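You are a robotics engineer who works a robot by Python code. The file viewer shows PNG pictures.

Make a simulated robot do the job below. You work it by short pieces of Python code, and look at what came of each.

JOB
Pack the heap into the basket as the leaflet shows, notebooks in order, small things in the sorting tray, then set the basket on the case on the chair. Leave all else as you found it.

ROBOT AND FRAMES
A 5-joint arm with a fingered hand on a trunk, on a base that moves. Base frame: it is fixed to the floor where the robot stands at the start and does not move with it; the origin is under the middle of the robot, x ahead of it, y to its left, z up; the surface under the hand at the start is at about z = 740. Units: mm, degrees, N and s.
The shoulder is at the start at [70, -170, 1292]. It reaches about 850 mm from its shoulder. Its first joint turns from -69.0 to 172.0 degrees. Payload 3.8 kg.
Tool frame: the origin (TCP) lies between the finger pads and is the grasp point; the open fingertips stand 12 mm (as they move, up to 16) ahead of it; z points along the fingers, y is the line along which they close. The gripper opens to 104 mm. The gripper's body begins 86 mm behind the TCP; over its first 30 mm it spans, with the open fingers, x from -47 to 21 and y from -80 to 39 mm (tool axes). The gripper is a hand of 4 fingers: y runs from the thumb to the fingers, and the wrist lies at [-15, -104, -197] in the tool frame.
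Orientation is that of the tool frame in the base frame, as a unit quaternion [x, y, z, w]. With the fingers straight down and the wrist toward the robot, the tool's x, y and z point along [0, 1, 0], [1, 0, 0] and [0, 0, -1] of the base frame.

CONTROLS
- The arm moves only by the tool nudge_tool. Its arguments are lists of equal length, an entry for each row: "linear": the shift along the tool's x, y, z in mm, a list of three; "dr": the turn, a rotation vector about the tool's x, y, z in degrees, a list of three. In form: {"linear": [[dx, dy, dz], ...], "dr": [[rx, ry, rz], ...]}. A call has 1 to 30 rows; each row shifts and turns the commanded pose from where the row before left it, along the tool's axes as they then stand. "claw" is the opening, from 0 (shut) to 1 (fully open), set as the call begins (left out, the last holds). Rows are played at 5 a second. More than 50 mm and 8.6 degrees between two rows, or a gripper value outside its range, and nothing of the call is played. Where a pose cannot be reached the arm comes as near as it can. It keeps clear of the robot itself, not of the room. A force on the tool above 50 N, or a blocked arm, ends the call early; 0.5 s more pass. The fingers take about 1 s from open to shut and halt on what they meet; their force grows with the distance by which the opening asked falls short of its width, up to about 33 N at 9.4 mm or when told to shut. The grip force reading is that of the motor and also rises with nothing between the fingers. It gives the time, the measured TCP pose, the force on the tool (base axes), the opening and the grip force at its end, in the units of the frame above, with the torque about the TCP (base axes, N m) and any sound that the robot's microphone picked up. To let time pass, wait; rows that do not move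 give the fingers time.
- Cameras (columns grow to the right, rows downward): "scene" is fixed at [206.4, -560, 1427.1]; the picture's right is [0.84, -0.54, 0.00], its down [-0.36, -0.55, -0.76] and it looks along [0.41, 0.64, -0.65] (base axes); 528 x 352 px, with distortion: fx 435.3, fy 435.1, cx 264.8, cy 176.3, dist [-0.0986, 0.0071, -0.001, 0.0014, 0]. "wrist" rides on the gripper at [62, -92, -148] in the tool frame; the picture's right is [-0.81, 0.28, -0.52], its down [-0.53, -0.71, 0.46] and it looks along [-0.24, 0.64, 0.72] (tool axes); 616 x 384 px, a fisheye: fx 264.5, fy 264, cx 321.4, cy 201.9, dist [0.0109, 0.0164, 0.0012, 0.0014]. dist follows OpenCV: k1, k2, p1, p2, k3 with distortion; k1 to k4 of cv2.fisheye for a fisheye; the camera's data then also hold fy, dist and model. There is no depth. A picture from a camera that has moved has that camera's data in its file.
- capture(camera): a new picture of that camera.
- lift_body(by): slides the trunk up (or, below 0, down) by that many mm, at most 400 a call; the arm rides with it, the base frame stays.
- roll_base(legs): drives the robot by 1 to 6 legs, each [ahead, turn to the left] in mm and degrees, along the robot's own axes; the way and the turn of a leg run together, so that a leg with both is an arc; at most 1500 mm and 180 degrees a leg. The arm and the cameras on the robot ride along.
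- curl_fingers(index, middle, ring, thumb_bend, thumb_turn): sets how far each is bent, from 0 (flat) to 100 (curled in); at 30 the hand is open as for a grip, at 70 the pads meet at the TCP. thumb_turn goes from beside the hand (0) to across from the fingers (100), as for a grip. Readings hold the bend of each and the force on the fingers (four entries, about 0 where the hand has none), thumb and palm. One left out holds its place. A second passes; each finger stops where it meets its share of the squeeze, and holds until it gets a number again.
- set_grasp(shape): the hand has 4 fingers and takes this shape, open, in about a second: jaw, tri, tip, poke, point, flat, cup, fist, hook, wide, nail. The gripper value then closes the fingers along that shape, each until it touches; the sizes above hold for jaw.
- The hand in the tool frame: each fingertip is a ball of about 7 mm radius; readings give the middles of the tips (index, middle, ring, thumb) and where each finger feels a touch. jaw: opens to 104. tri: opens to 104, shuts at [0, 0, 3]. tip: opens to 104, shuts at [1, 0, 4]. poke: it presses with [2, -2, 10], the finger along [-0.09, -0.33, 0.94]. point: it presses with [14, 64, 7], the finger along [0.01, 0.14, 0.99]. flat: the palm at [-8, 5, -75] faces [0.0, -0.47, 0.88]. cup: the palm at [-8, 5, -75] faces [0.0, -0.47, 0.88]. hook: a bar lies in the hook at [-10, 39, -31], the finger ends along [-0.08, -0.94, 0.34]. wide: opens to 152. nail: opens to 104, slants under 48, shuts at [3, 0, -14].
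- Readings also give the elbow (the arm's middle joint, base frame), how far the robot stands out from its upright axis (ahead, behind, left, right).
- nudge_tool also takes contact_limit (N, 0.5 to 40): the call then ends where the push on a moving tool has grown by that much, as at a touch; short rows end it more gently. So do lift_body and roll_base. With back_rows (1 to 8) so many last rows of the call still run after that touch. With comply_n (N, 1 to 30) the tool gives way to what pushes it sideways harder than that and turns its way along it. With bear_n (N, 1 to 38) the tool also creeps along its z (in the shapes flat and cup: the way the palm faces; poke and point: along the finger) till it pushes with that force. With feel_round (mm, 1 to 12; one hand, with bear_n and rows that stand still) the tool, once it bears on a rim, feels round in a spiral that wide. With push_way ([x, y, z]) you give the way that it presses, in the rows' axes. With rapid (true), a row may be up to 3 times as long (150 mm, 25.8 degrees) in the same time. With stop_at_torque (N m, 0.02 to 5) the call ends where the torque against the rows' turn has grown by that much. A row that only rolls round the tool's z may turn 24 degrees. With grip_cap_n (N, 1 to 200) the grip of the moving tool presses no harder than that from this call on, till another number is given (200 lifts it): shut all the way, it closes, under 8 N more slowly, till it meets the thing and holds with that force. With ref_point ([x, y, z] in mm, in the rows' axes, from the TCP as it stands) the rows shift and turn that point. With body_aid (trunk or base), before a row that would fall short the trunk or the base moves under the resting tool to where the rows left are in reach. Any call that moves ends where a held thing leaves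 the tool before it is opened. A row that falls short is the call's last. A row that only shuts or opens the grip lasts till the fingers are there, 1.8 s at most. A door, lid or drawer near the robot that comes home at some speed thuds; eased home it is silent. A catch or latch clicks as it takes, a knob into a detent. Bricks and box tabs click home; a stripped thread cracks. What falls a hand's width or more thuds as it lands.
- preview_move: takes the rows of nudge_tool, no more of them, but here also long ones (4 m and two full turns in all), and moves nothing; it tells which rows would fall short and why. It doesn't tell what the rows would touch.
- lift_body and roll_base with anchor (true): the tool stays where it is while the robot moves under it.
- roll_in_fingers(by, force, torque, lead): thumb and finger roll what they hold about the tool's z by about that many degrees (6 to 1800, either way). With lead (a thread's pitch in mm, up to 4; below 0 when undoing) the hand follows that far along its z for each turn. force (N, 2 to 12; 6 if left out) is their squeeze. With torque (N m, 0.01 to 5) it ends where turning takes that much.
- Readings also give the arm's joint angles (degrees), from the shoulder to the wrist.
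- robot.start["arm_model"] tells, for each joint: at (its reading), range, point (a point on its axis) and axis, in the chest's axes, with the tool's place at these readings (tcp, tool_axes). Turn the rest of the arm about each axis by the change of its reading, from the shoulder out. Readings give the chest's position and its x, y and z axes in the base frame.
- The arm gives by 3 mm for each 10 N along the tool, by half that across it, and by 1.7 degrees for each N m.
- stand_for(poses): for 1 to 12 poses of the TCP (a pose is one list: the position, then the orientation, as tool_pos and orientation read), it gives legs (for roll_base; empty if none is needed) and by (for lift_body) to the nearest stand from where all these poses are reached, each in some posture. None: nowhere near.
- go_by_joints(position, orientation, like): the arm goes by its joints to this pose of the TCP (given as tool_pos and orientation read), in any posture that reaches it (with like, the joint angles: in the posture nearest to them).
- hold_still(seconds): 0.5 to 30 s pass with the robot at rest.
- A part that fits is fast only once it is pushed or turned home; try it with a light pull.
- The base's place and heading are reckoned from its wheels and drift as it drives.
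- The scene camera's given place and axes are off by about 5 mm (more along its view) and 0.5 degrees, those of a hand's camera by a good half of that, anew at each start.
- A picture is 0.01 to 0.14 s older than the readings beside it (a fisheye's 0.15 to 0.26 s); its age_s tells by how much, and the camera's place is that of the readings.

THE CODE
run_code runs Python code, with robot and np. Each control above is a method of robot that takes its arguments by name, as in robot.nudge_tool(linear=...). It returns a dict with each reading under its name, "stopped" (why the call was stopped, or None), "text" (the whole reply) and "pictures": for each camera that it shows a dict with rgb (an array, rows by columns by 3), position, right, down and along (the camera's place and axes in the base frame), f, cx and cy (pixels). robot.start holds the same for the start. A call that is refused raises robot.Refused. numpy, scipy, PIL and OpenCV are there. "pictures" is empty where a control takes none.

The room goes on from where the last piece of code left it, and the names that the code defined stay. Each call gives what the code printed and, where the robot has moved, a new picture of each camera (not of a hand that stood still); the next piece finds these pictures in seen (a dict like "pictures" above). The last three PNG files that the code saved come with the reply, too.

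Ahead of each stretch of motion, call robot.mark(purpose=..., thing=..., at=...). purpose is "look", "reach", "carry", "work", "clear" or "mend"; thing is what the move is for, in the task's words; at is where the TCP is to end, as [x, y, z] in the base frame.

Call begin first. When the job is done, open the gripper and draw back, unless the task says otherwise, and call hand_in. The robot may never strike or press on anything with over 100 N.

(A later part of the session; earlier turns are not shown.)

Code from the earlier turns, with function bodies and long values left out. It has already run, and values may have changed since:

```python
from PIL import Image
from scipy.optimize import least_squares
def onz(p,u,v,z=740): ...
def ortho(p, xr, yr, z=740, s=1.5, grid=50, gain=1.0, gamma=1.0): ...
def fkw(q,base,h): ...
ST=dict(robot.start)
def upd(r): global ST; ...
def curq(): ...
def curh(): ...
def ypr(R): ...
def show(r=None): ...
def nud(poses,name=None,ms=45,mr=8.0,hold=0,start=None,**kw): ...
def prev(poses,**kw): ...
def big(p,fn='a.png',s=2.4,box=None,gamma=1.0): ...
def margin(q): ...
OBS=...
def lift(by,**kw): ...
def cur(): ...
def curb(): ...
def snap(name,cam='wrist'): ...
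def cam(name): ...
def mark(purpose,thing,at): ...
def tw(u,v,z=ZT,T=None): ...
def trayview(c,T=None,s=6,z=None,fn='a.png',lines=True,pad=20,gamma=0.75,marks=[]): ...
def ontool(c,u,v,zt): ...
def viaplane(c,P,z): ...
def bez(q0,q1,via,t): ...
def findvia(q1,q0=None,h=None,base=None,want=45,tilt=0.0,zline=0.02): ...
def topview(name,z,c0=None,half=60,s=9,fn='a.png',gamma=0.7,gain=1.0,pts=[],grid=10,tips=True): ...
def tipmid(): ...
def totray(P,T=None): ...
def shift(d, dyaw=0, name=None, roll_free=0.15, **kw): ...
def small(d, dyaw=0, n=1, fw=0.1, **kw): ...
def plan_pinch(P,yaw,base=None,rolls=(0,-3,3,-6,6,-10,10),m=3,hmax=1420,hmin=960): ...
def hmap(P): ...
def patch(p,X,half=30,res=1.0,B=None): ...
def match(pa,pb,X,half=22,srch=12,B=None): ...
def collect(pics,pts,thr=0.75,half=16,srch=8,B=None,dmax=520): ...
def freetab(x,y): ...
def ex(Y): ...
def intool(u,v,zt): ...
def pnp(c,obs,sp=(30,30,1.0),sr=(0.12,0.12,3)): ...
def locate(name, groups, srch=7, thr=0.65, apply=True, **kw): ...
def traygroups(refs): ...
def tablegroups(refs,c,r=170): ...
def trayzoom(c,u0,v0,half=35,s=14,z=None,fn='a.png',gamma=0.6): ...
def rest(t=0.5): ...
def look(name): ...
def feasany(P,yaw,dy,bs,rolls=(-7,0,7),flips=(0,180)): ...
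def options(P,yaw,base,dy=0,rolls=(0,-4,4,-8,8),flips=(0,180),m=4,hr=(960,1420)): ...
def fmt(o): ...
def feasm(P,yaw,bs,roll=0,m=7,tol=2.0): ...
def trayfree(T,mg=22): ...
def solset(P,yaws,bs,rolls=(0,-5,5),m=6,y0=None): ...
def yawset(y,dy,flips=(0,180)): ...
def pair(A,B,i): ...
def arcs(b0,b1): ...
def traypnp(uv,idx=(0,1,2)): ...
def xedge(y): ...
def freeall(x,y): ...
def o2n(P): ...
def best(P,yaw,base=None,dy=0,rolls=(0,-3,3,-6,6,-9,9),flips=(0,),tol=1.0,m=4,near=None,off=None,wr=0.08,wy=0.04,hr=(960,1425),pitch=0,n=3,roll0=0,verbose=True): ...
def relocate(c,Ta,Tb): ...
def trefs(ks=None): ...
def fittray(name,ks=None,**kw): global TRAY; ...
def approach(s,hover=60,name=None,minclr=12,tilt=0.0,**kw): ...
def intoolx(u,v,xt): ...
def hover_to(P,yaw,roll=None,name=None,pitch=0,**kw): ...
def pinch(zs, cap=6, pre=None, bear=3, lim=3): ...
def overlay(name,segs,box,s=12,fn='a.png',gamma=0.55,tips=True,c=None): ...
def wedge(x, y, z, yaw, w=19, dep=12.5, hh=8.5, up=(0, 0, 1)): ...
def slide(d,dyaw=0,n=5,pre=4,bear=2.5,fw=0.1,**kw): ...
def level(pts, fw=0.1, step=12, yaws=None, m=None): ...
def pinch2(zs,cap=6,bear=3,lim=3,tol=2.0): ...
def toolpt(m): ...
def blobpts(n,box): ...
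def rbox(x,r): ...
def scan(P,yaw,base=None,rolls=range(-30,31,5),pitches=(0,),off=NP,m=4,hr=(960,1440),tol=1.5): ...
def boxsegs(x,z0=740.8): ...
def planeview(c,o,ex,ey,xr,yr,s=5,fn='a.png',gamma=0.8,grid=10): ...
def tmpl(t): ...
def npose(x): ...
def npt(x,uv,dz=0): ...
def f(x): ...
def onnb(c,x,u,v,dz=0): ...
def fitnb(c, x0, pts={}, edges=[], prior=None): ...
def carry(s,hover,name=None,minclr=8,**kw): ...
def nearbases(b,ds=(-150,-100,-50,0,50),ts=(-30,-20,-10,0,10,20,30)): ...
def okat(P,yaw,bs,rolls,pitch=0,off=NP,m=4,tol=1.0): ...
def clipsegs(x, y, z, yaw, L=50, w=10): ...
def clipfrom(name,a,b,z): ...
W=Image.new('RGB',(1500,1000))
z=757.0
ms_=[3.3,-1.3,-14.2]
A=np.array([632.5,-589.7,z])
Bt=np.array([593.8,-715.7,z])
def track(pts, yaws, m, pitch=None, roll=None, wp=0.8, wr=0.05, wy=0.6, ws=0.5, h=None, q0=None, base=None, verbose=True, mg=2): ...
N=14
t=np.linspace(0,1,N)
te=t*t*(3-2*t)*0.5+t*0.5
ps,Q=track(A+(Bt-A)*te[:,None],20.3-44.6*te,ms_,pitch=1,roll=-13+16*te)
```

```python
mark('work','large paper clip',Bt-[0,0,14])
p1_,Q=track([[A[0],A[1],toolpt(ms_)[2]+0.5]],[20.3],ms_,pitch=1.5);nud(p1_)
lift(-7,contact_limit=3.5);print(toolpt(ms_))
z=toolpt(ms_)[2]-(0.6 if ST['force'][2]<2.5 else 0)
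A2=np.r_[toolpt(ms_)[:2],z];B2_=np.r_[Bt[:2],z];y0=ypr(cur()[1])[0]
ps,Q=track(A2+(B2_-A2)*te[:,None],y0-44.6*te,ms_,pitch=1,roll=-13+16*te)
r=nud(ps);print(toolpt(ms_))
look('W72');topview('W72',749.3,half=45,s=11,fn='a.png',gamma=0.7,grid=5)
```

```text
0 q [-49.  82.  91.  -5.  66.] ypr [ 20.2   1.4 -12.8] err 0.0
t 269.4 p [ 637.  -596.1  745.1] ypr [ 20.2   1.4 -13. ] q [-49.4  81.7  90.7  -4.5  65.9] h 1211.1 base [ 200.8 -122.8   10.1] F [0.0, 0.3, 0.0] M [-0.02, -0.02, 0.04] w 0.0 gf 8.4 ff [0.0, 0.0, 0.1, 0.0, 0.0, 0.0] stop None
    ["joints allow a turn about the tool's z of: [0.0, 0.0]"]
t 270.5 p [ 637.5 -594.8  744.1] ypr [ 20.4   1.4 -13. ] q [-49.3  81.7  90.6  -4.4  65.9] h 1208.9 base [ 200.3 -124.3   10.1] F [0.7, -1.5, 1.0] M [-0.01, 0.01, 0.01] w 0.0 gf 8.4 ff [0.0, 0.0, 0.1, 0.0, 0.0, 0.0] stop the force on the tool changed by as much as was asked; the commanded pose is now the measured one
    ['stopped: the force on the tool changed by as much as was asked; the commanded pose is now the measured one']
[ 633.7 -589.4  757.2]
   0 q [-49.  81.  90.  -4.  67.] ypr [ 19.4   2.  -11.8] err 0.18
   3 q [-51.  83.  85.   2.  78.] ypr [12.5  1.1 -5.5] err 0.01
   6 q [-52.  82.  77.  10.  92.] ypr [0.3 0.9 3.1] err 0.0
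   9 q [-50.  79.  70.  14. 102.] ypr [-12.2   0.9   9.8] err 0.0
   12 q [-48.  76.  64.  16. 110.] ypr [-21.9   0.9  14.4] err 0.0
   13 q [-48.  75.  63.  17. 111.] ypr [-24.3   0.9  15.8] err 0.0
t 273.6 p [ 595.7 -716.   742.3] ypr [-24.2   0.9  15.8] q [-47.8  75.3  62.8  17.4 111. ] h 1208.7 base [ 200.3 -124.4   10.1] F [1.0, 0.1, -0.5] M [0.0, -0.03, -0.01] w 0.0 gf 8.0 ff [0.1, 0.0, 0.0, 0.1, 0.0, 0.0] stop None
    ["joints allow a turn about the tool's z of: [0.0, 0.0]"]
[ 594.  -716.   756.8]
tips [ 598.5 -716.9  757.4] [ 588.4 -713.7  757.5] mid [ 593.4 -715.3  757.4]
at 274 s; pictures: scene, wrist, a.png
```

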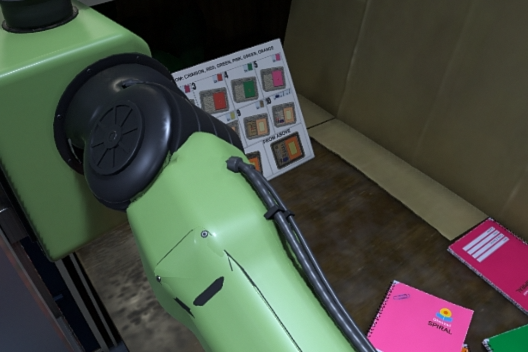

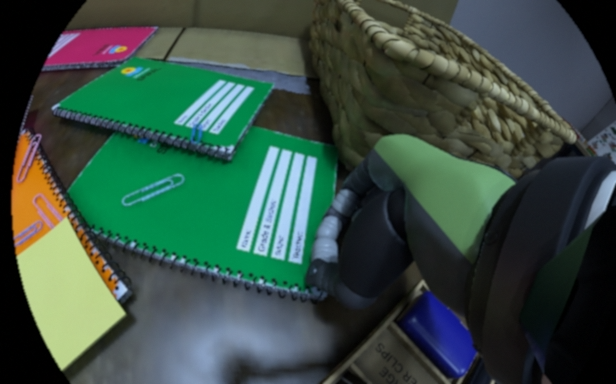

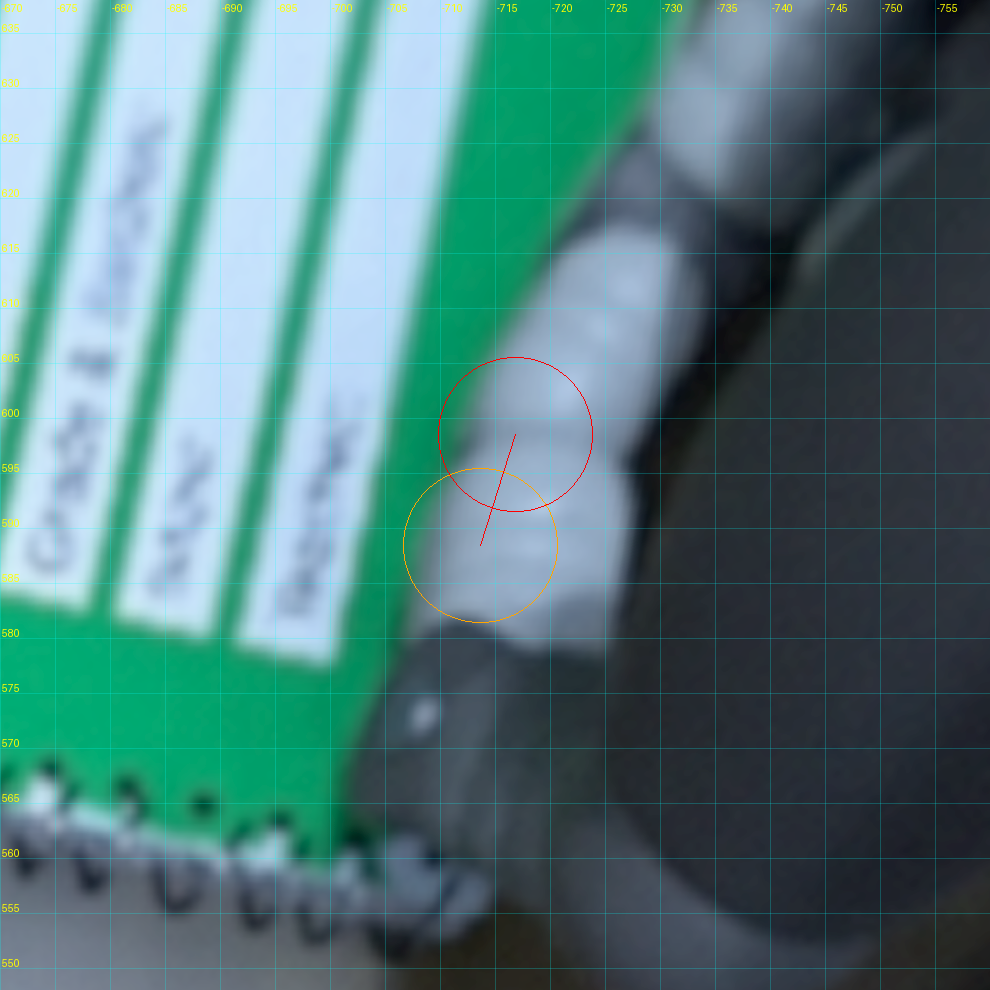

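```python
topview('W72',749.3,c0=(630,-595),half=40,s=12,fn='a.png',gamma=0.8,grid=5,tips=False)
ortho(cam('W72'),(540,720),(-780,-620),z=748.7,s=6,grid=10,gamma=0.8).save('b.png')
```

```text
at 274 s; pictures: a.png, b.png
```

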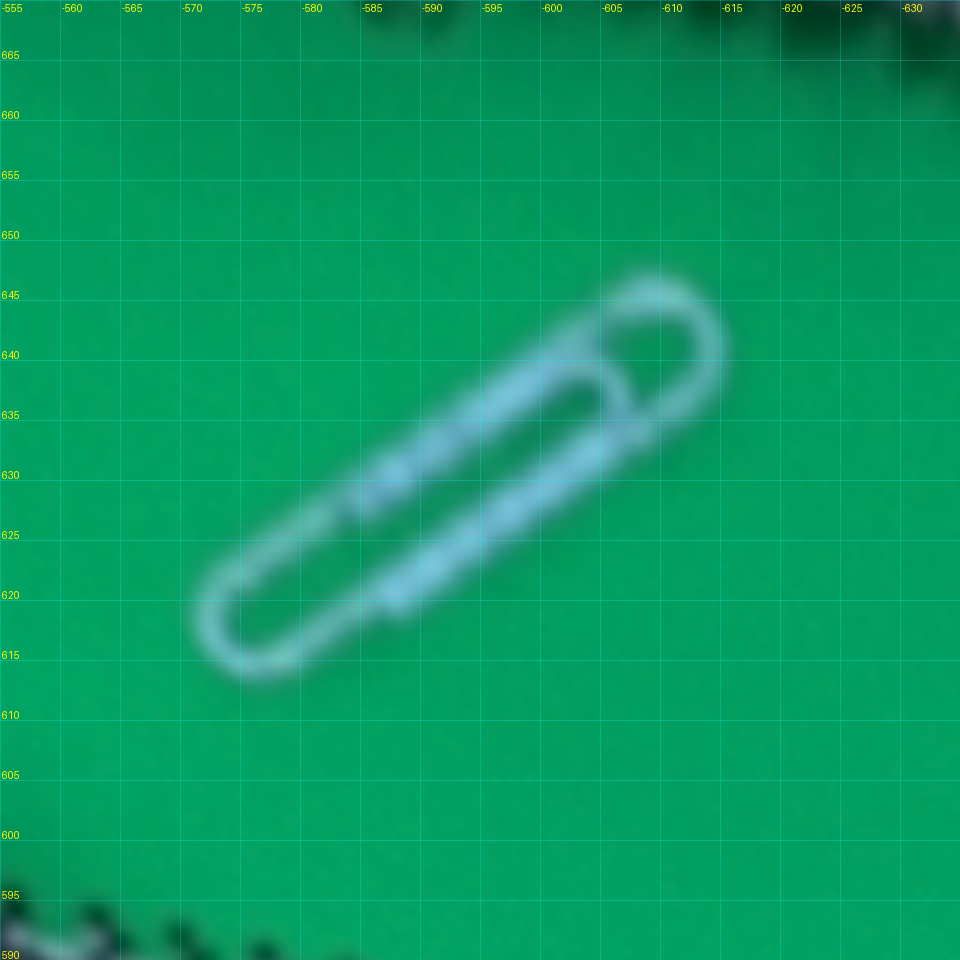

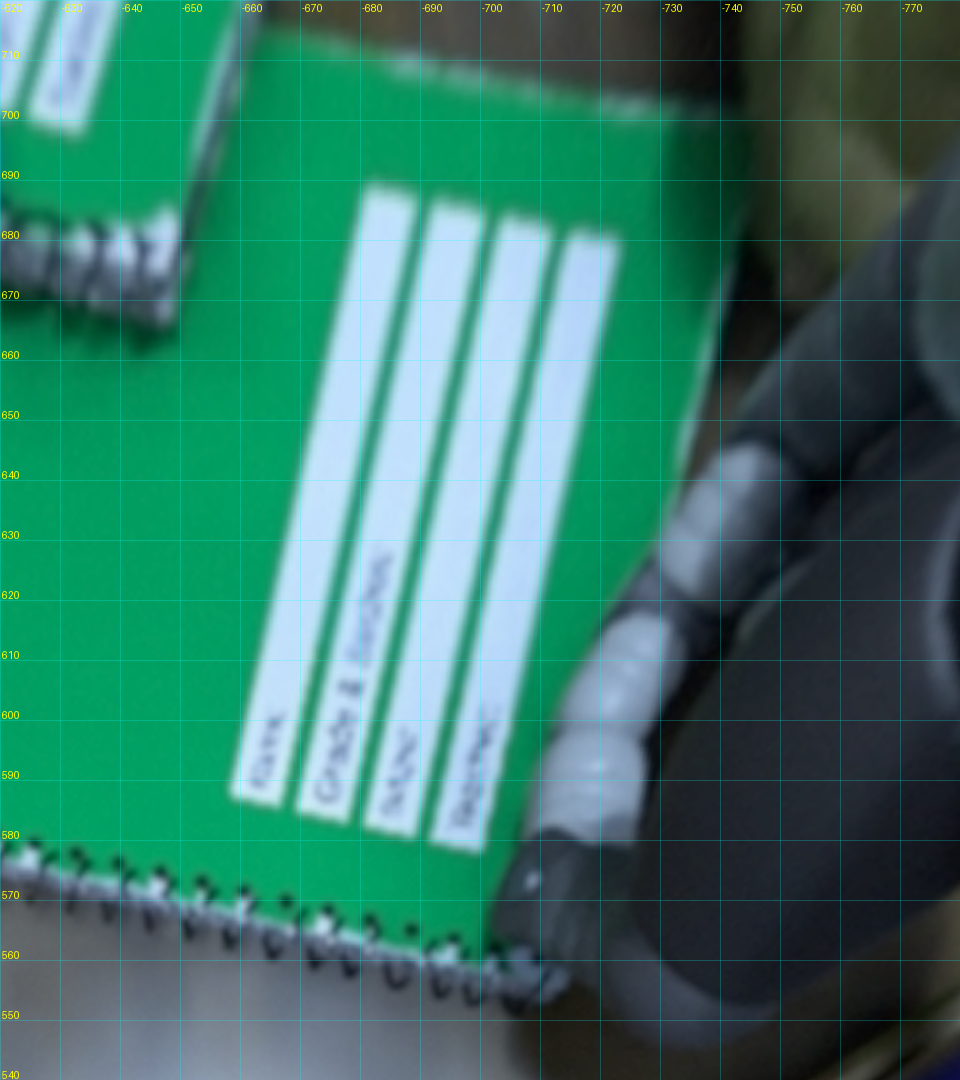

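```python
A=np.array([629.8,-593.3,757.0])
mark('mend','large paper clip',A-[0,0,14])
P0=toolpt(ms_);N=8;t=np.linspace(0,1,N+1)[1:];te=t*t*(3-2*t)
pts=P0+(A+[0,0,7]-P0)*te[:,None];pts[:,2]=P0[2]+(A[2]+7-P0[2])*np.minimum(1,t*2.5)
ps,Q=track(pts,-24.2+(28+24.2)*te,ms_,pitch=1.2,roll=15-20*te)
nud(ps);look('W73')
overlay('W73',clipsegs(629.8,-593.3,749.3,33),(265,195,375,295),s=11,gamma=0.7);print(toolpt(ms_))
```

```text
0 q [-48.  76.  63.  18. 109.] ypr [-20.9   0.9  14.8] err 0.02
   3 q [-51.  82.  72.  18.  92.] ypr [2.1 1.1 6.7] err 0.0
   6 q [-52.  85.  84.  11.  70.] ypr [24.8  1.4 -6. ] err 0.1
   7 q [-52.  85.  85.  10.  65.] ypr [29.   0.8 -9.1] err 0.08
t 276.9 p [ 636.1 -596.1  749.9] ypr [28.7  0.6 -9.1] q [-51.9  85.7  85.3   9.1  65.4] h 1208.5 base [ 200.4 -124.5   10.1] F [0.1, 0.7, -0.3] M [0.01, 0.01, 0.02] w 0.0 gf 8.3 ff [0.1, 0.1, 0.1, 0.0, 0.1, 0.0] stop None
    ["joints allow a turn about the tool's z of: [0.0, 0.0]"]
[ 629.2 -593.4  764.7]
at 277 s; pictures: scene, wrist, a.png
```

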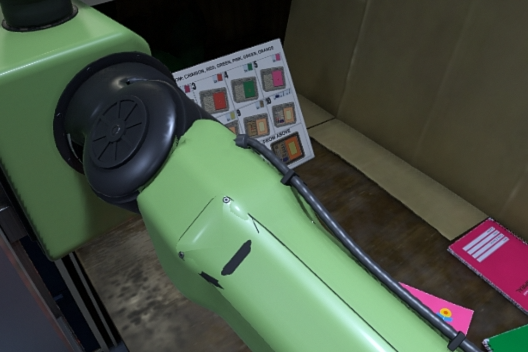

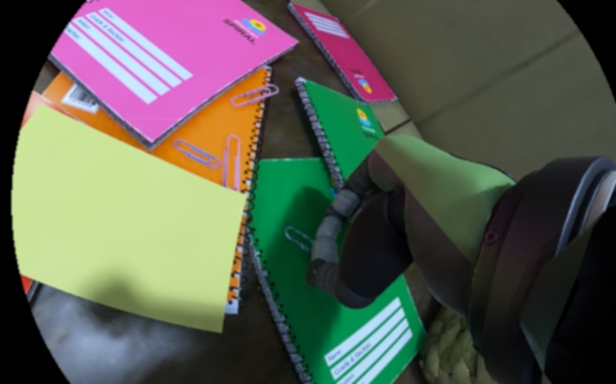

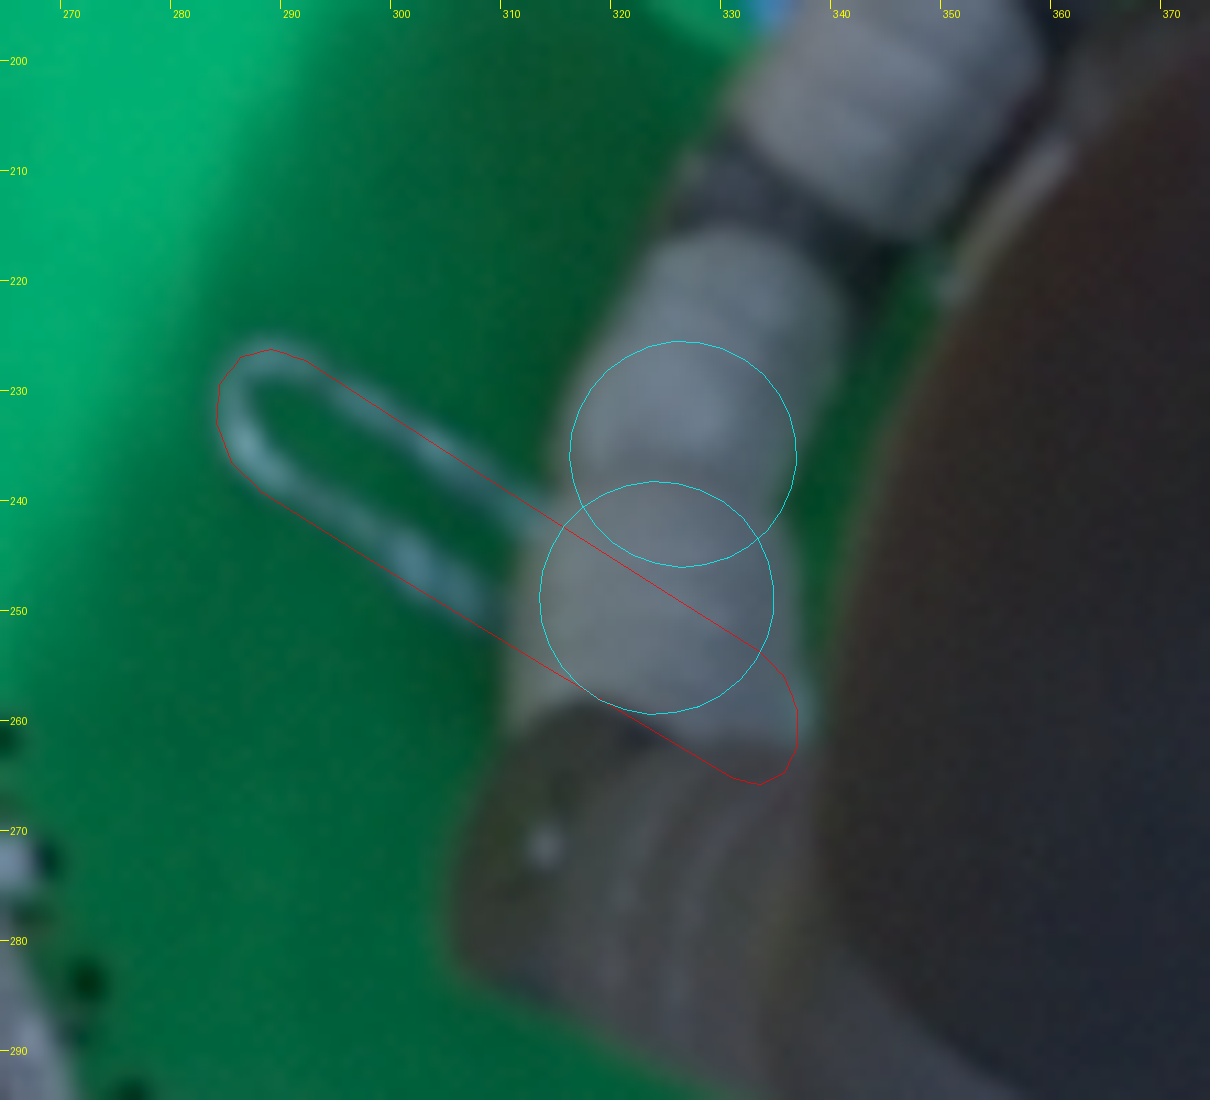

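```python
lift(-12,contact_limit=6);r=rest();show(r);print(toolpt(ms_))
```

```text
t 278.7 p [ 635.3 -597.1  741.5] ypr [28.7  0.8 -9. ] q [-51.8  85.6  85.1   9.3  65.5] h 1200.7 base [ 201.6 -123.7   10.1] F [0.5, -0.4, 1.6] M [0.03, 0.0, 0.04] w 0.0 gf 7.8 ff [0.0, 0.0, 0.0, 0.1, 0.0, 0.1] stop the force on the tool changed by as much as was asked; the commanded pose is now the measured one
    ['stopped: the force on the tool changed by as much as was asked; the commanded pose is now the measured one']
t 279.3 p [ 634.8 -596.8  741.5] ypr [28.7  0.8 -9. ] q [-51.9  85.5  85.1   9.3  65.5] h 1200.6 base [ 201.2 -123.5   10.1] F [0.4, -0.4, 2.5] M [0.04, -0.01, 0.03] w 0.0 gf 7.6 ff [0.1, 0.0, 0.0, 0.1, 0.0, 0.0] stop None
    ['mean force: [-0.02, -0.2, 2.46]']
[ 630.8 -592.7  755. ]
at 279 s; pictures: scene, wrist
```

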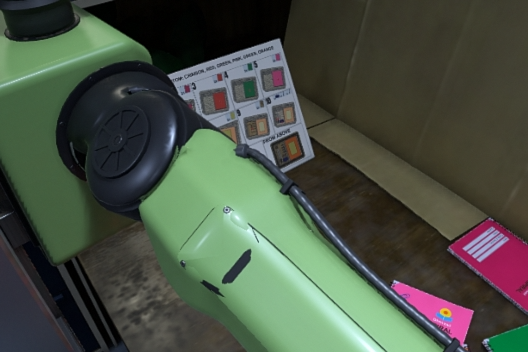

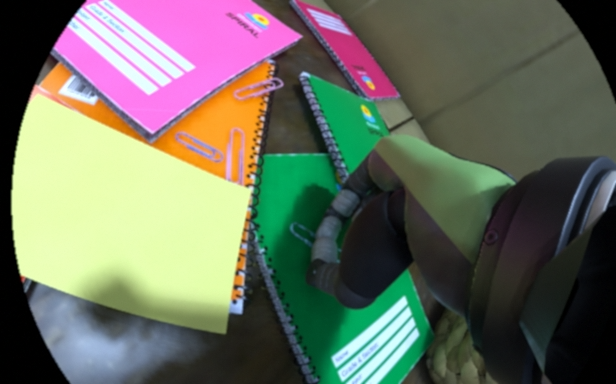

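```python
mark('work','large paper clip',Bt-[0,0,14])
P0=toolpt(ms_);z=P0[2]-1.2;y0=ypr(cur()[1])[0];Bz=np.r_[593.8,-714.5,z];A2=np.r_[P0[:2],z]
t=np.r_[0,0,np.linspace(0,1,6)[1:]]*0.4
ps,Q=track(A2+(Bz-A2)*t[:,None],y0-46.3*t,ms_,pitch=1,roll=-9+14*t)
r=nud(ps,hold=2);print(toolpt(ms_));snap('W74');big(cam('W74'),'a.png',s=6,box=(230,170,400,320),gamma=0.7)
```

```text
0 q [-52.  85.  85.   8.  65.] ypr [28.3  1.1 -9.5] err 0.04
   3 q [-52.  85.  81.  12.  73.] ypr [21.7  1.  -4.8] err 0.02
   6 q [-52.  83.  75.  16.  84.] ypr [10.1  1.   1.7] err 0.01
t 281.2 p [ 616.5 -644.2  740.1] ypr [10.1  0.9  1.6] q [-52.4  83.4  75.3  16.   84.4] h 1200.8 base [ 200.2 -122.5   10.1] F [-0.4, -0.1, -0.7] M [0.01, 0.01, -0.01] w 0.0 gf 8.6 ff [0.0, 0.0, 0.1, 0.0, 0.0, 0.1] stop None
    ['mean force: [-0.18, -0.15, -0.33]', "joints allow a turn about the tool's z of: [0.0, 0.0]"]
[ 614.5 -641.6  754.4]
at 281 s; pictures: scene, wrist, a.png
```

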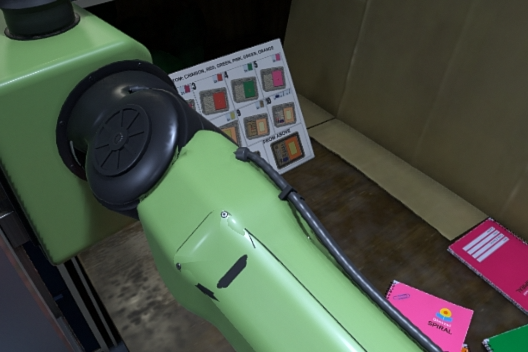

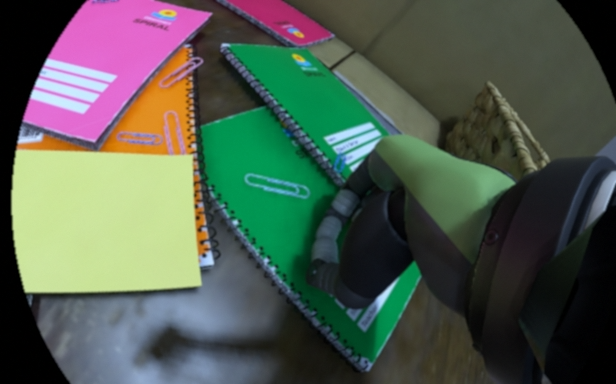

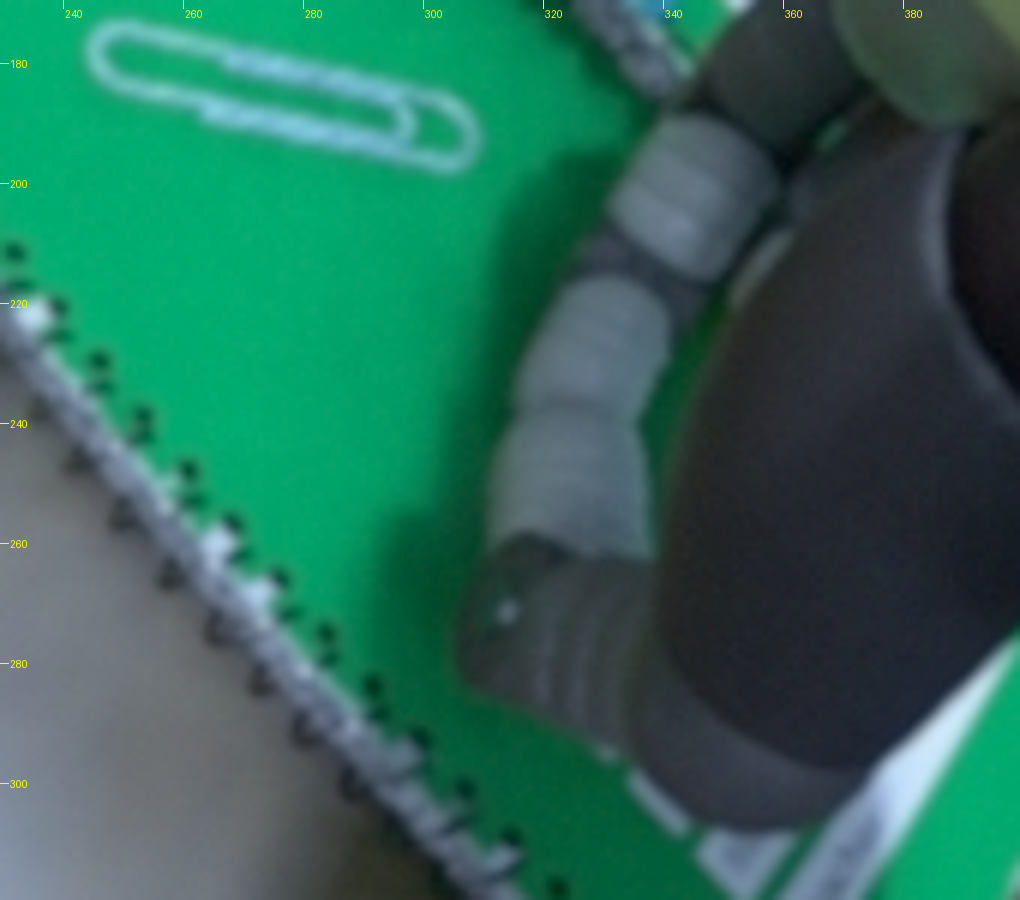

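```python
CL=clipfrom('W74',(244,177.5),(309.5,193.5),749.3)
mark('mend','large paper clip',[CL[0]-15,CL[1]-9,755])
lift(32)
upd(robot.set_grasp(shape='tip'));print(ST['fingertips'])
mi=np.array([5,17,4.0])
S=best((CL[0],CL[1],757),CL[3]-6,rolls=(0,-3,3,-6,6),pitch=-2,off=mi,dy=6)
S2=best((593.8,-714.5,757),-13.3-6,rolls=(0,-3,3,-6,6,9),pitch=-2,off=mi,dy=6)
```

```text
clip [ 630.8 -595.6  749.3] closing 33.2 len 50.8 off (tool y, x) [23.  43.5 -5.4]
t 282.3 p [ 616.1 -644.8  772.6] ypr [10.2  0.9  1.6] q [-52.3  83.4  75.3  16.   84.2] h 1233.3 base [ 201.  -124.1   10.1] F [0.3, -0.5, 0.1] M [0.05, -0.01, -0.02] w 0.0 gf 8.0 ff [0.1, 0.1, 0.1, 0.1, 0.1, 0.1] stop None
[[0.2, 53.9, 3.1], [-8.6, -3.6, -49.3], [-24.5, -6.8, -55.8], [0.0, -56.4, 2.0]]
   1.2 yaw 29(+2) roll -6 h 1224 m 11 q [-55, 88, 82, 14, 69] err 0.0
   0.6 yaw -15(+4) roll 0 h 1244 m 10 q [-55, 80, 72, 4, 101] err 0.0
at 283 s; pictures: scene, wrist
```

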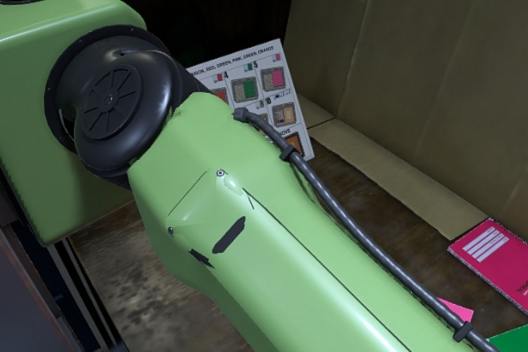

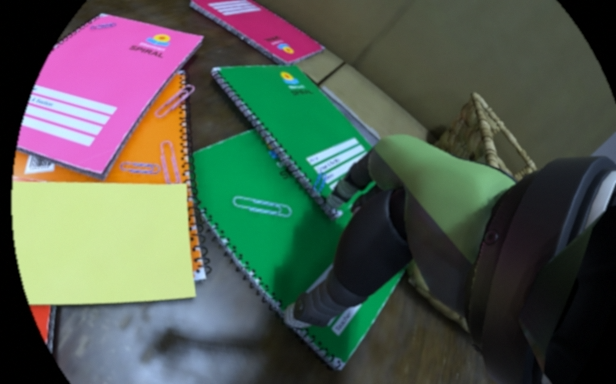

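```python
mi=np.array([1.5,17,4.0])
P0=toolpt(mi);N=4;t=np.linspace(0,1,N+1)[1:];te=t*t*(3-2*t)
A=np.array([CL[0],CL[1],757.0+9])
ps,Q=track(P0+(A-P0)*te[:,None],10+(31-10)*te,mi,pitch=1-3*te,roll=1.6-9*te)
nud(ps,claw=0.2,hold=1);look('W75');print(ST['fingertips'],toolpt(ST['fingertips'][0]))
overlay('W75',clipsegs(*CL),(255,195,365,295),s=11,gamma=0.7)
```

```text
0 q [-53.  84.  77.  16.  81.] ypr [14.6  0.2 -0.5] err 0.05
   3 q [-55.  88.  83.  14.  66.] ypr [31.4 -2.2 -7.1] err 0.02
t 286.7 p [ 616.8 -604.5  769.4] ypr [31.3 -2.  -7.1] q [-55.3  87.7  82.9  13.7  66.1] h 1233.7 base [ 200.8 -123.8   10.1] F [-0.5, -0.4, 0.0] M [0.0, 0.0, -0.01] w 27.2 gf 2.9 ff [0.0, 0.0, 0.0, 0.2, 0.1, 0.1] stop None
    ["joints allow a turn about the tool's z of: [0.0, 0.0]"]
[[1.6, 13.2, 2.9], [-9.3, -3.8, -47.7], [-24.5, -6.8, -55.8], [-0.4, -17.6, 1.8]] [ 627.3 -597.   765.8]
at 287 s; pictures: scene, wrist, a.png
```

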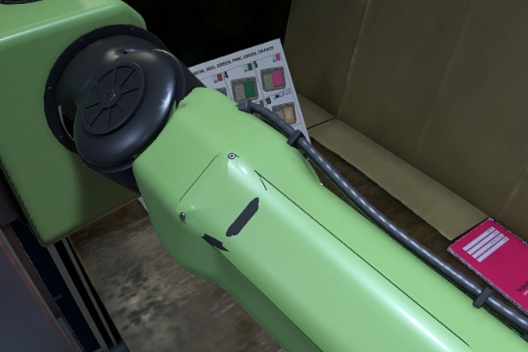

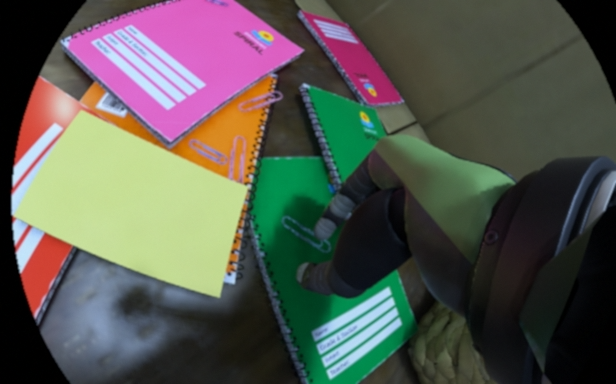

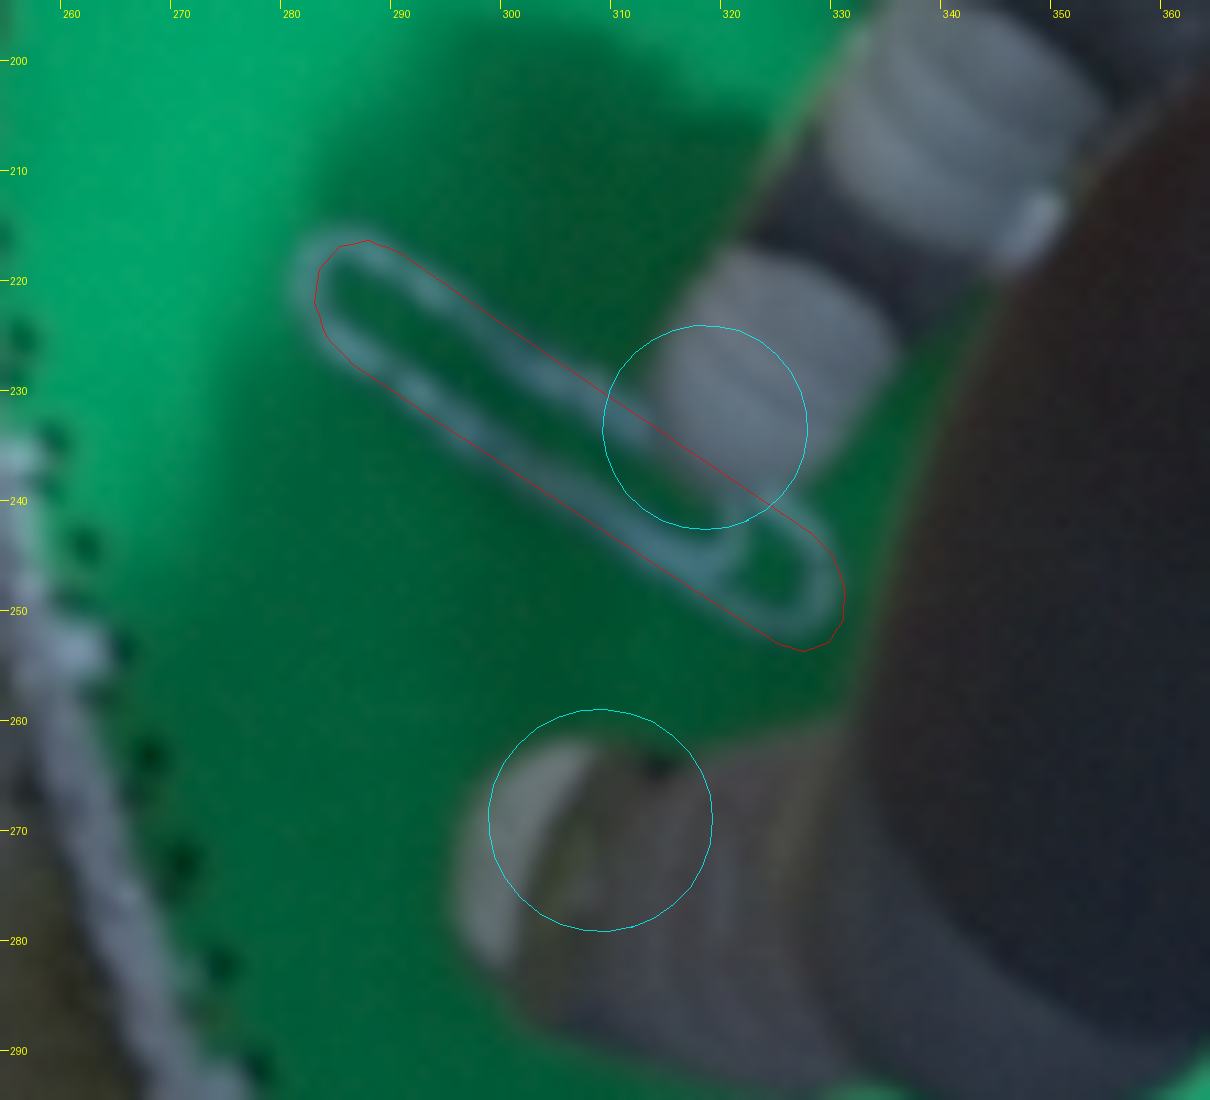

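```python
r=rest();show(r);print(ST['fingertips'],ST['bend'])
snap('W75b');overlay('W75b',clipsegs(*CL),(255,195,365,295),s=11,gamma=0.7)
```

```text
t 287.7 p [ 616.8 -605.   769.3] ypr [31.2 -2.  -7. ] q [-55.3  87.7  82.8  13.8  66.2] h 1233.7 base [ 200.9 -123.9   10.1] F [0.1, -0.8, 0.9] M [0.0, 0.03, 0.0] w 20.2 gf 0.0 ff [0.1, 0.1, 0.1, 0.0, 0.1, 0.0] stop None
    ['mean force: [-0.4, -0.25, 0.07]']
[[-0.2, 15.8, 4.6], [-9.3, -5.1, -46.7], [-25.2, -7.1, -55.5], [0.9, -17.5, 3.3]] [62.0, 93.0, 95.0, 62.0, 100.0]
at 288 s; pictures: scene, wrist, a.png
```

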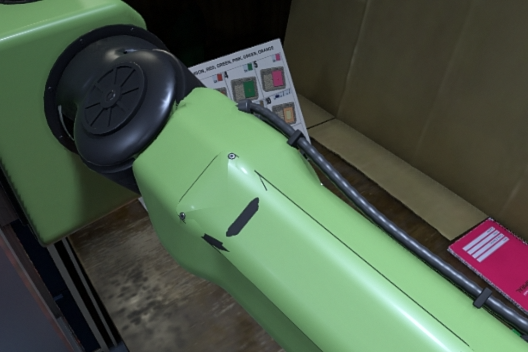

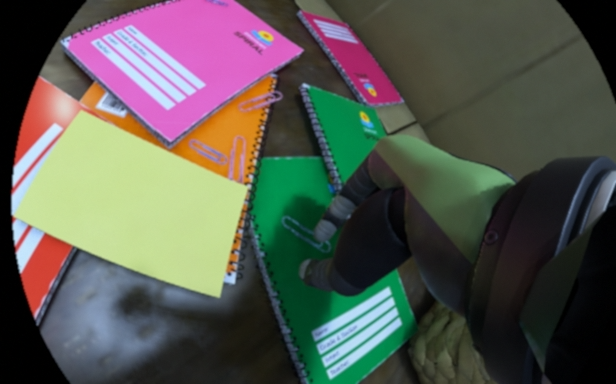

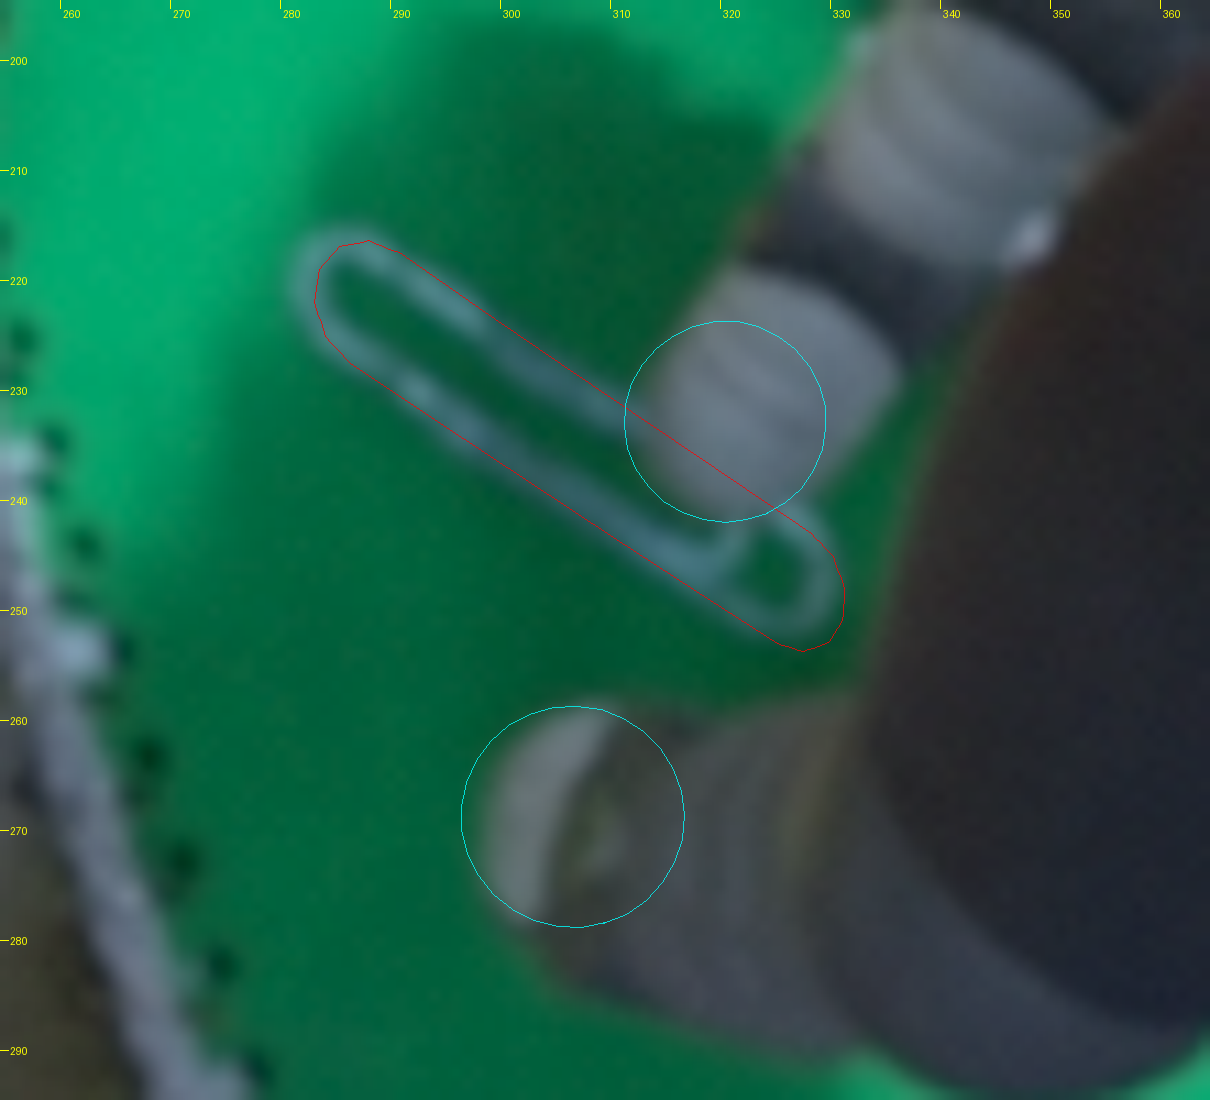

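```python
mi=np.array([0,16.3,4.0]);print(toolpt(mi))
mark('work','large paper clip',Bt)
lift(-14,contact_limit=6);r=rest();show(r);print(toolpt(mi))
F=r['mean force'][2];P0=toolpt(mi);z=P0[2]-max(0,(6-F)*0.3);y0=ypr(cur()[1])[0];Bz=np.r_[593.3,-716.5,z];A2=np.r_[P0[:2],z]
t=np.r_[0,np.linspace(0,1,5)[1:]]*0.3
ps,Q=track(A2+(Bz-A2)*t[:,None],y0-46.5*t,mi,pitch=-2,roll=-7+4*t,wr=0.1)
r=nud(ps,hold=2);print(toolpt(mi));snap('W76');big(cam('W76'),'a.png',s=6,box=(230,170,400,320),gamma=0.7)
```

```text
[ 630.9 -597.   764.8]
t 289.1 p [ 616.7 -606.   761.8] ypr [31.2 -2.  -7. ] q [-55.2  87.6  82.8  13.8  66.1] h 1225.6 base [ 200.9 -124.7   10.1] F [0.1, -1.4, 3.4] M [0.0, 0.0, 0.02] w 20.2 gf 0.0 ff [1.8, 0.0, 0.0, 0.0, 0.0, 0.0] stop the force on the tool changed by as much as was asked; the commanded pose is now the measured one
    ['touch: [[3.1, 19.0, 12.1], -, -, -]', 'stopped: the force on the tool changed by as much as was asked; the commanded pose is now the measured one']
t 289.6 p [ 616.4 -605.6  762. ] ypr [31.1 -2.1 -7.1] q [-55.3  87.7  82.8  13.7  66.2] h 1224.8 base [ 200.7 -122.7   10.1] F [0.3, 1.3, 0.4] M [-0.01, 0.02, 0.03] w 21.2 gf 0.1 ff [0.0, 0.0, 0.1, 0.0, 0.0, 0.0] stop None
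    ['mean force: [-0.03, 0.08, -0.12]']
[ 630.5 -597.7  757.4]
   0 q [-55.  87.  83.  12.  67.] ypr [29.6 -1.8 -7.1] err 0.27
   3 q [-55.  86.  78.  16.  76.] ypr [21.  -2.  -2.2] err 0.01
   4 q [-55.  86.  76.  17.  80.] ypr [17.3 -2.  -0.4] err 0.0
t 291.2 p [ 603.4 -638.   761.7] ypr [17.2 -2.  -0.4] q [-55.4  85.7  76.1  17.7  79.6] h 1225.2 base [ 200.6 -122.2   10.1] F [-0.2, 0.9, 4.0] M [0.04, -0.07, 0.02] w 18.1 gf 0.1 ff [3.5, 0.0, 0.1, 0.1, 0.1, 0.1] stop None
    ['mean force: [0.05, 0.28, 2.71]', 'touch: [[3.1, 20.3, 12.8], -, -, -]', "joints allow a turn about the tool's z of: [0.0, 0.0]"]
[ 618.9 -633.3  757.1]
at 291 s; pictures: scene, wrist, a.png
```

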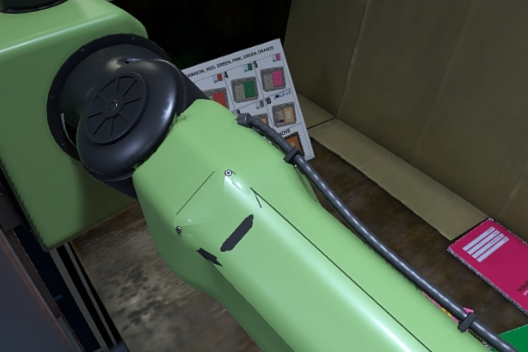

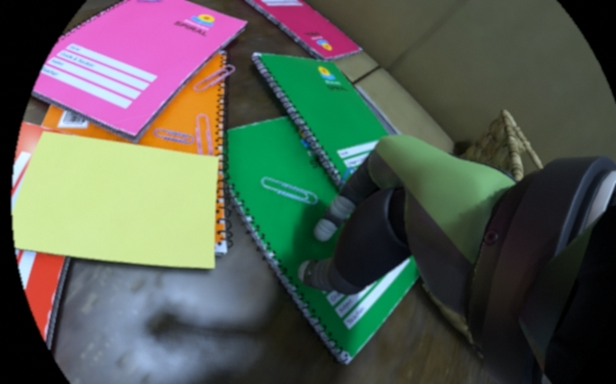

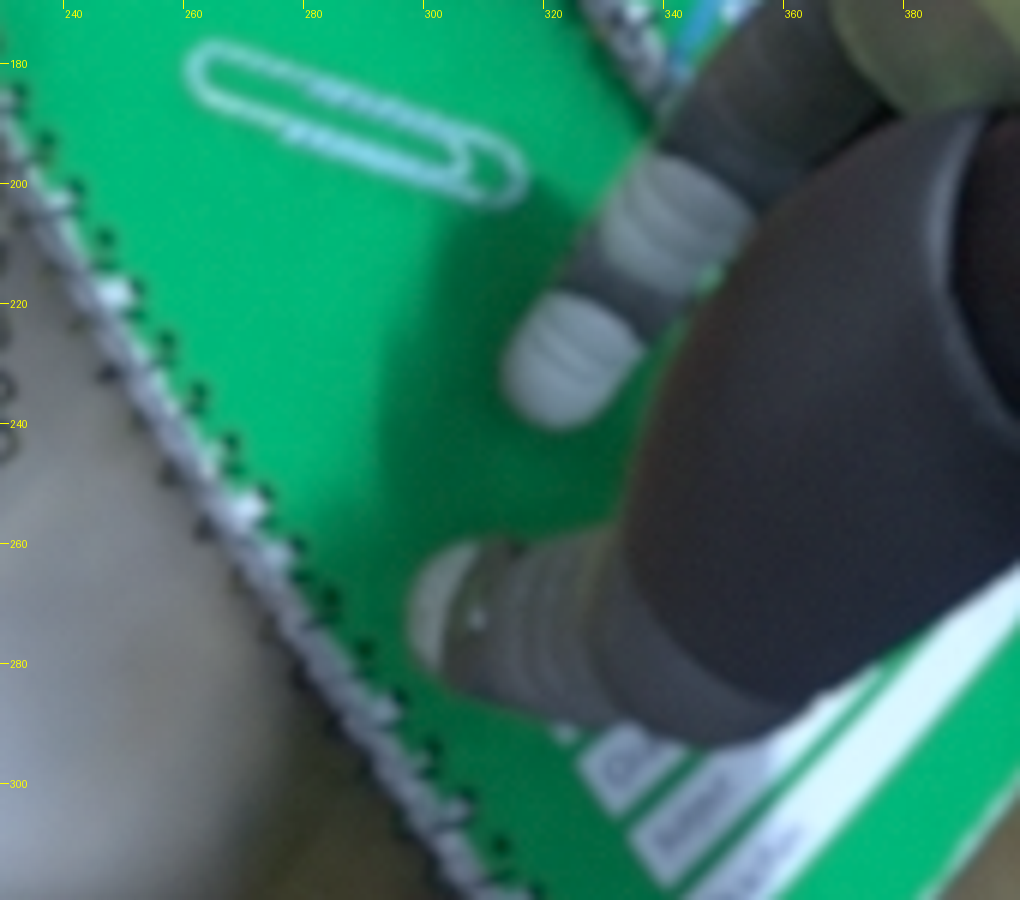

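```python
CL=clipfrom('W76',(260,179.5),(317.5,200),749.3)
mt=np.array([0.5,0,12.0])
print('P3');S=best((CL[0],CL[1],748.7),CL[3]-90,rolls=(0,-3,3,-6,6),pitch=2,off=mt)
for yw in (15,25,35,45,55,-145,-125): print('LG',yw,scan(tw(126,82,753),yw,rolls=range(-12,13,3),off=mt,hr=(960,1450)))
for yw in (15,35,55,-145,-125,-55,-35,-75): print('SM',yw,scan(tw(18,23,753),yw,rolls=range(-12,13,3),off=mt,hr=(960,1450)))
for nm,P,yw in (('p3',(681.5,-621,758.5),13),('P1',(647,-470.5,758),11),('P2',(596,-524,758),58),('P2',(596,-524,758),-122),('p2',(578,-507.5,757),-46),('p1',(652,-308,757),-19)): print(nm,yw,scan(P,yw,rolls=range(-9,10,3),off=mt,hr=(960,1450)))
```

```text
clip [ 630.5 -594.   749.3] closing 34.0 len 51.7 off (tool y, x) [ 38.6  31.7 -26.9]
P3
   1.3 yaw -55(+0) roll 0 h 1348 m 52 q [-14, 40, 77, -52, 80] err 0.0
LG 15 {(0, -12): (1276, 1280), (0, -9): (1264, 1268), (0, -6): (1252, 1256), (0, -3): (1240, 1244), (0, 0): (1228, 1228), (0, 3): (1212, 1212), (0, 6): (1196, 1196), (0, 9): (1180, 1180), (0, 12): (1160, 1160)}
LG 25 {(0, -12): (1256, 1260), (0, -9): (1244, 1248), (0, -6): (1232, 1232), (0, -3): (1220, 1220), (0, 0): (1204, 1204), (0, 6): (1168, 1168), (0, 9): (1148, 1148), (0, 12): (1124, 1124)}
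LG 35 {(0, -12): (1236, 1236), (0, -9): (1224, 1224), (0, -6): (1208, 1208), (0, -3): (1192, 1192), (0, 0): (1176, 1176)}
LG 45 {(0, -12): (1208, 1208), (0, -9): (1196, 1196), (0, 0): (1148, 1148), (0, 3): (1128, 1128)}
LG 55 {(0, -9): (1168, 1168)}
LG -145 {}
LG -125 {}
SM 15 {(0, -12): (1364, 1376), (0, -9): (1352, 1360), (0, -6): (1340, 1344), (0, -3): (1324, 1332), (0, 0): (1312, 1320), (0, 3): (1300, 1304), (0, 6): (1288, 1292), (0, 9): (1276, 1276), (0, 12): (1260, 1264)}
SM 35 {(0, -12): (1316, 1320), (0, -9): (1304, 1308), (0, -6): (1292, 1296), (0, -3): (1284, 1284), (0, 0): (1272, 1272)}
SM 55 {}
SM -145 {}
SM -125 {}
SM -55 {}
SM -35 {(0, 0): (1444, 1448), (0, 3): (1432, 1444), (0, 6): (1420, 1432), (0, 9): (1408, 1420), (0, 12): (1400, 1408)}
SM -75 {(0, -12): (1412, 1444), (0, -9): (1408, 1440), (0, -6): (1392, 1432), (0, -3): (1364, 1416), (0, 0): (1324, 1388)}
p3 13 {(0, -9): (1196, 1196), (0, -6): (1192, 1192), (0, -3): (1188, 1188), (0, 0): (1184, 1184), (0, 3): (1176, 1176), (0, 6): (1168, 1168), (0, 9): (1160, 1160)}
P1 11 {(0, -9): (1184, 1184), (0, 0): (1196, 1196)}
P2 58 {(0, -6): (1228, 1228), (0, 0): (1216, 1216), (0, 9): (1192, 1192)}
P2 -122 {(0, -9): (1348, 1380), (0, -6): (1340, 1372), (0, -3): (1328, 1360), (0, 0): (1316, 1348), (0, 3): (1300, 1332), (0, 6): (1284, 1312), (0, 9): (1268, 1292)}
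p2 -46 {(0, -9): (1264, 1280), (0, -6): (1272, 1296), (0, -3): (1280, 1308), (0, 0): (1288, 1316), (0, 3): (1288, 1324), (0, 6): (1284, 1324), (0, 9): (1216, 1324)}
p1 -19 {(0, 0): (1104, 1140), (0, 3): (1164, 1204), (0, 6): (1220, 1272), (0, 9): (1276, 1360)}
at 291 s; pictures: none, as the robot has not moved
```

```python
S=best((CL[0],CL[1],748.7),CL[3]-90,rolls=(0,-1,1),pitch=2,off=mt);s=S[0]
mark('mend','large paper clip',s['p'])
OBS['heap']=(295,995,-775,-270,765)
carry(s,12,None,claw=0.40,minclr=5);rest();look('W77');print(toolpt(mt),ST['fingertips'])
overlay('W77',clipsegs(*CL),(255,195,365,305),s=10,gamma=0.7)
```

```text
1.3 yaw -55(+0) roll 0 h 1348 m 52 q [-14, 40, 77, -52, 80] err 0.0
via [-0.4 -3.1  4.8  1.8  0.2] clear [136, 129, 119, 109, 99, 90, 80, 71, 62, 53, 44, 36, 27, 20, 13] tilt 9.4
t 293.3 p [ 603.6 -639.8  894.8] ypr [17.3 -2.1 -0.4] q [-55.5  85.6  76.2  17.6  79.4] h 1359.7 base [ 201.1 -123.9   10.1] F [-0.2, 0.3, -0.5] M [0.04, 0.01, -0.02] w 21.8 gf 0.1 ff [0.0, 0.0, 0.0, 0.1, 0.0, 0.0] stop None
t 296.1 p [ 631.3 -594.5  772.7] ypr [-55.9   1.9   0.4] q [-13.9  39.7  77.6 -51.5  80.2] h 1360.3 base [ 200.8 -123.3   10.1] F [1.0, -0.3, 0.1] M [-0.02, 0.0, 0.02] w 39.7 gf 0.1 ff [0.1, 0.1, 0.1, 0.1, 0.0, 0.0] stop None
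    ["joints allow a turn about the tool's z of: [0.0, 0.0]"]
[ 631.9 -594.6  760.9] [[-0.5, 28.2, 4.4], [-9.3, -5.1, -46.7], [-25.2, -7.1, -55.5], [-0.1, -28.4, 2.8]]
at 297 s; pictures: scene, wrist, a.png
```

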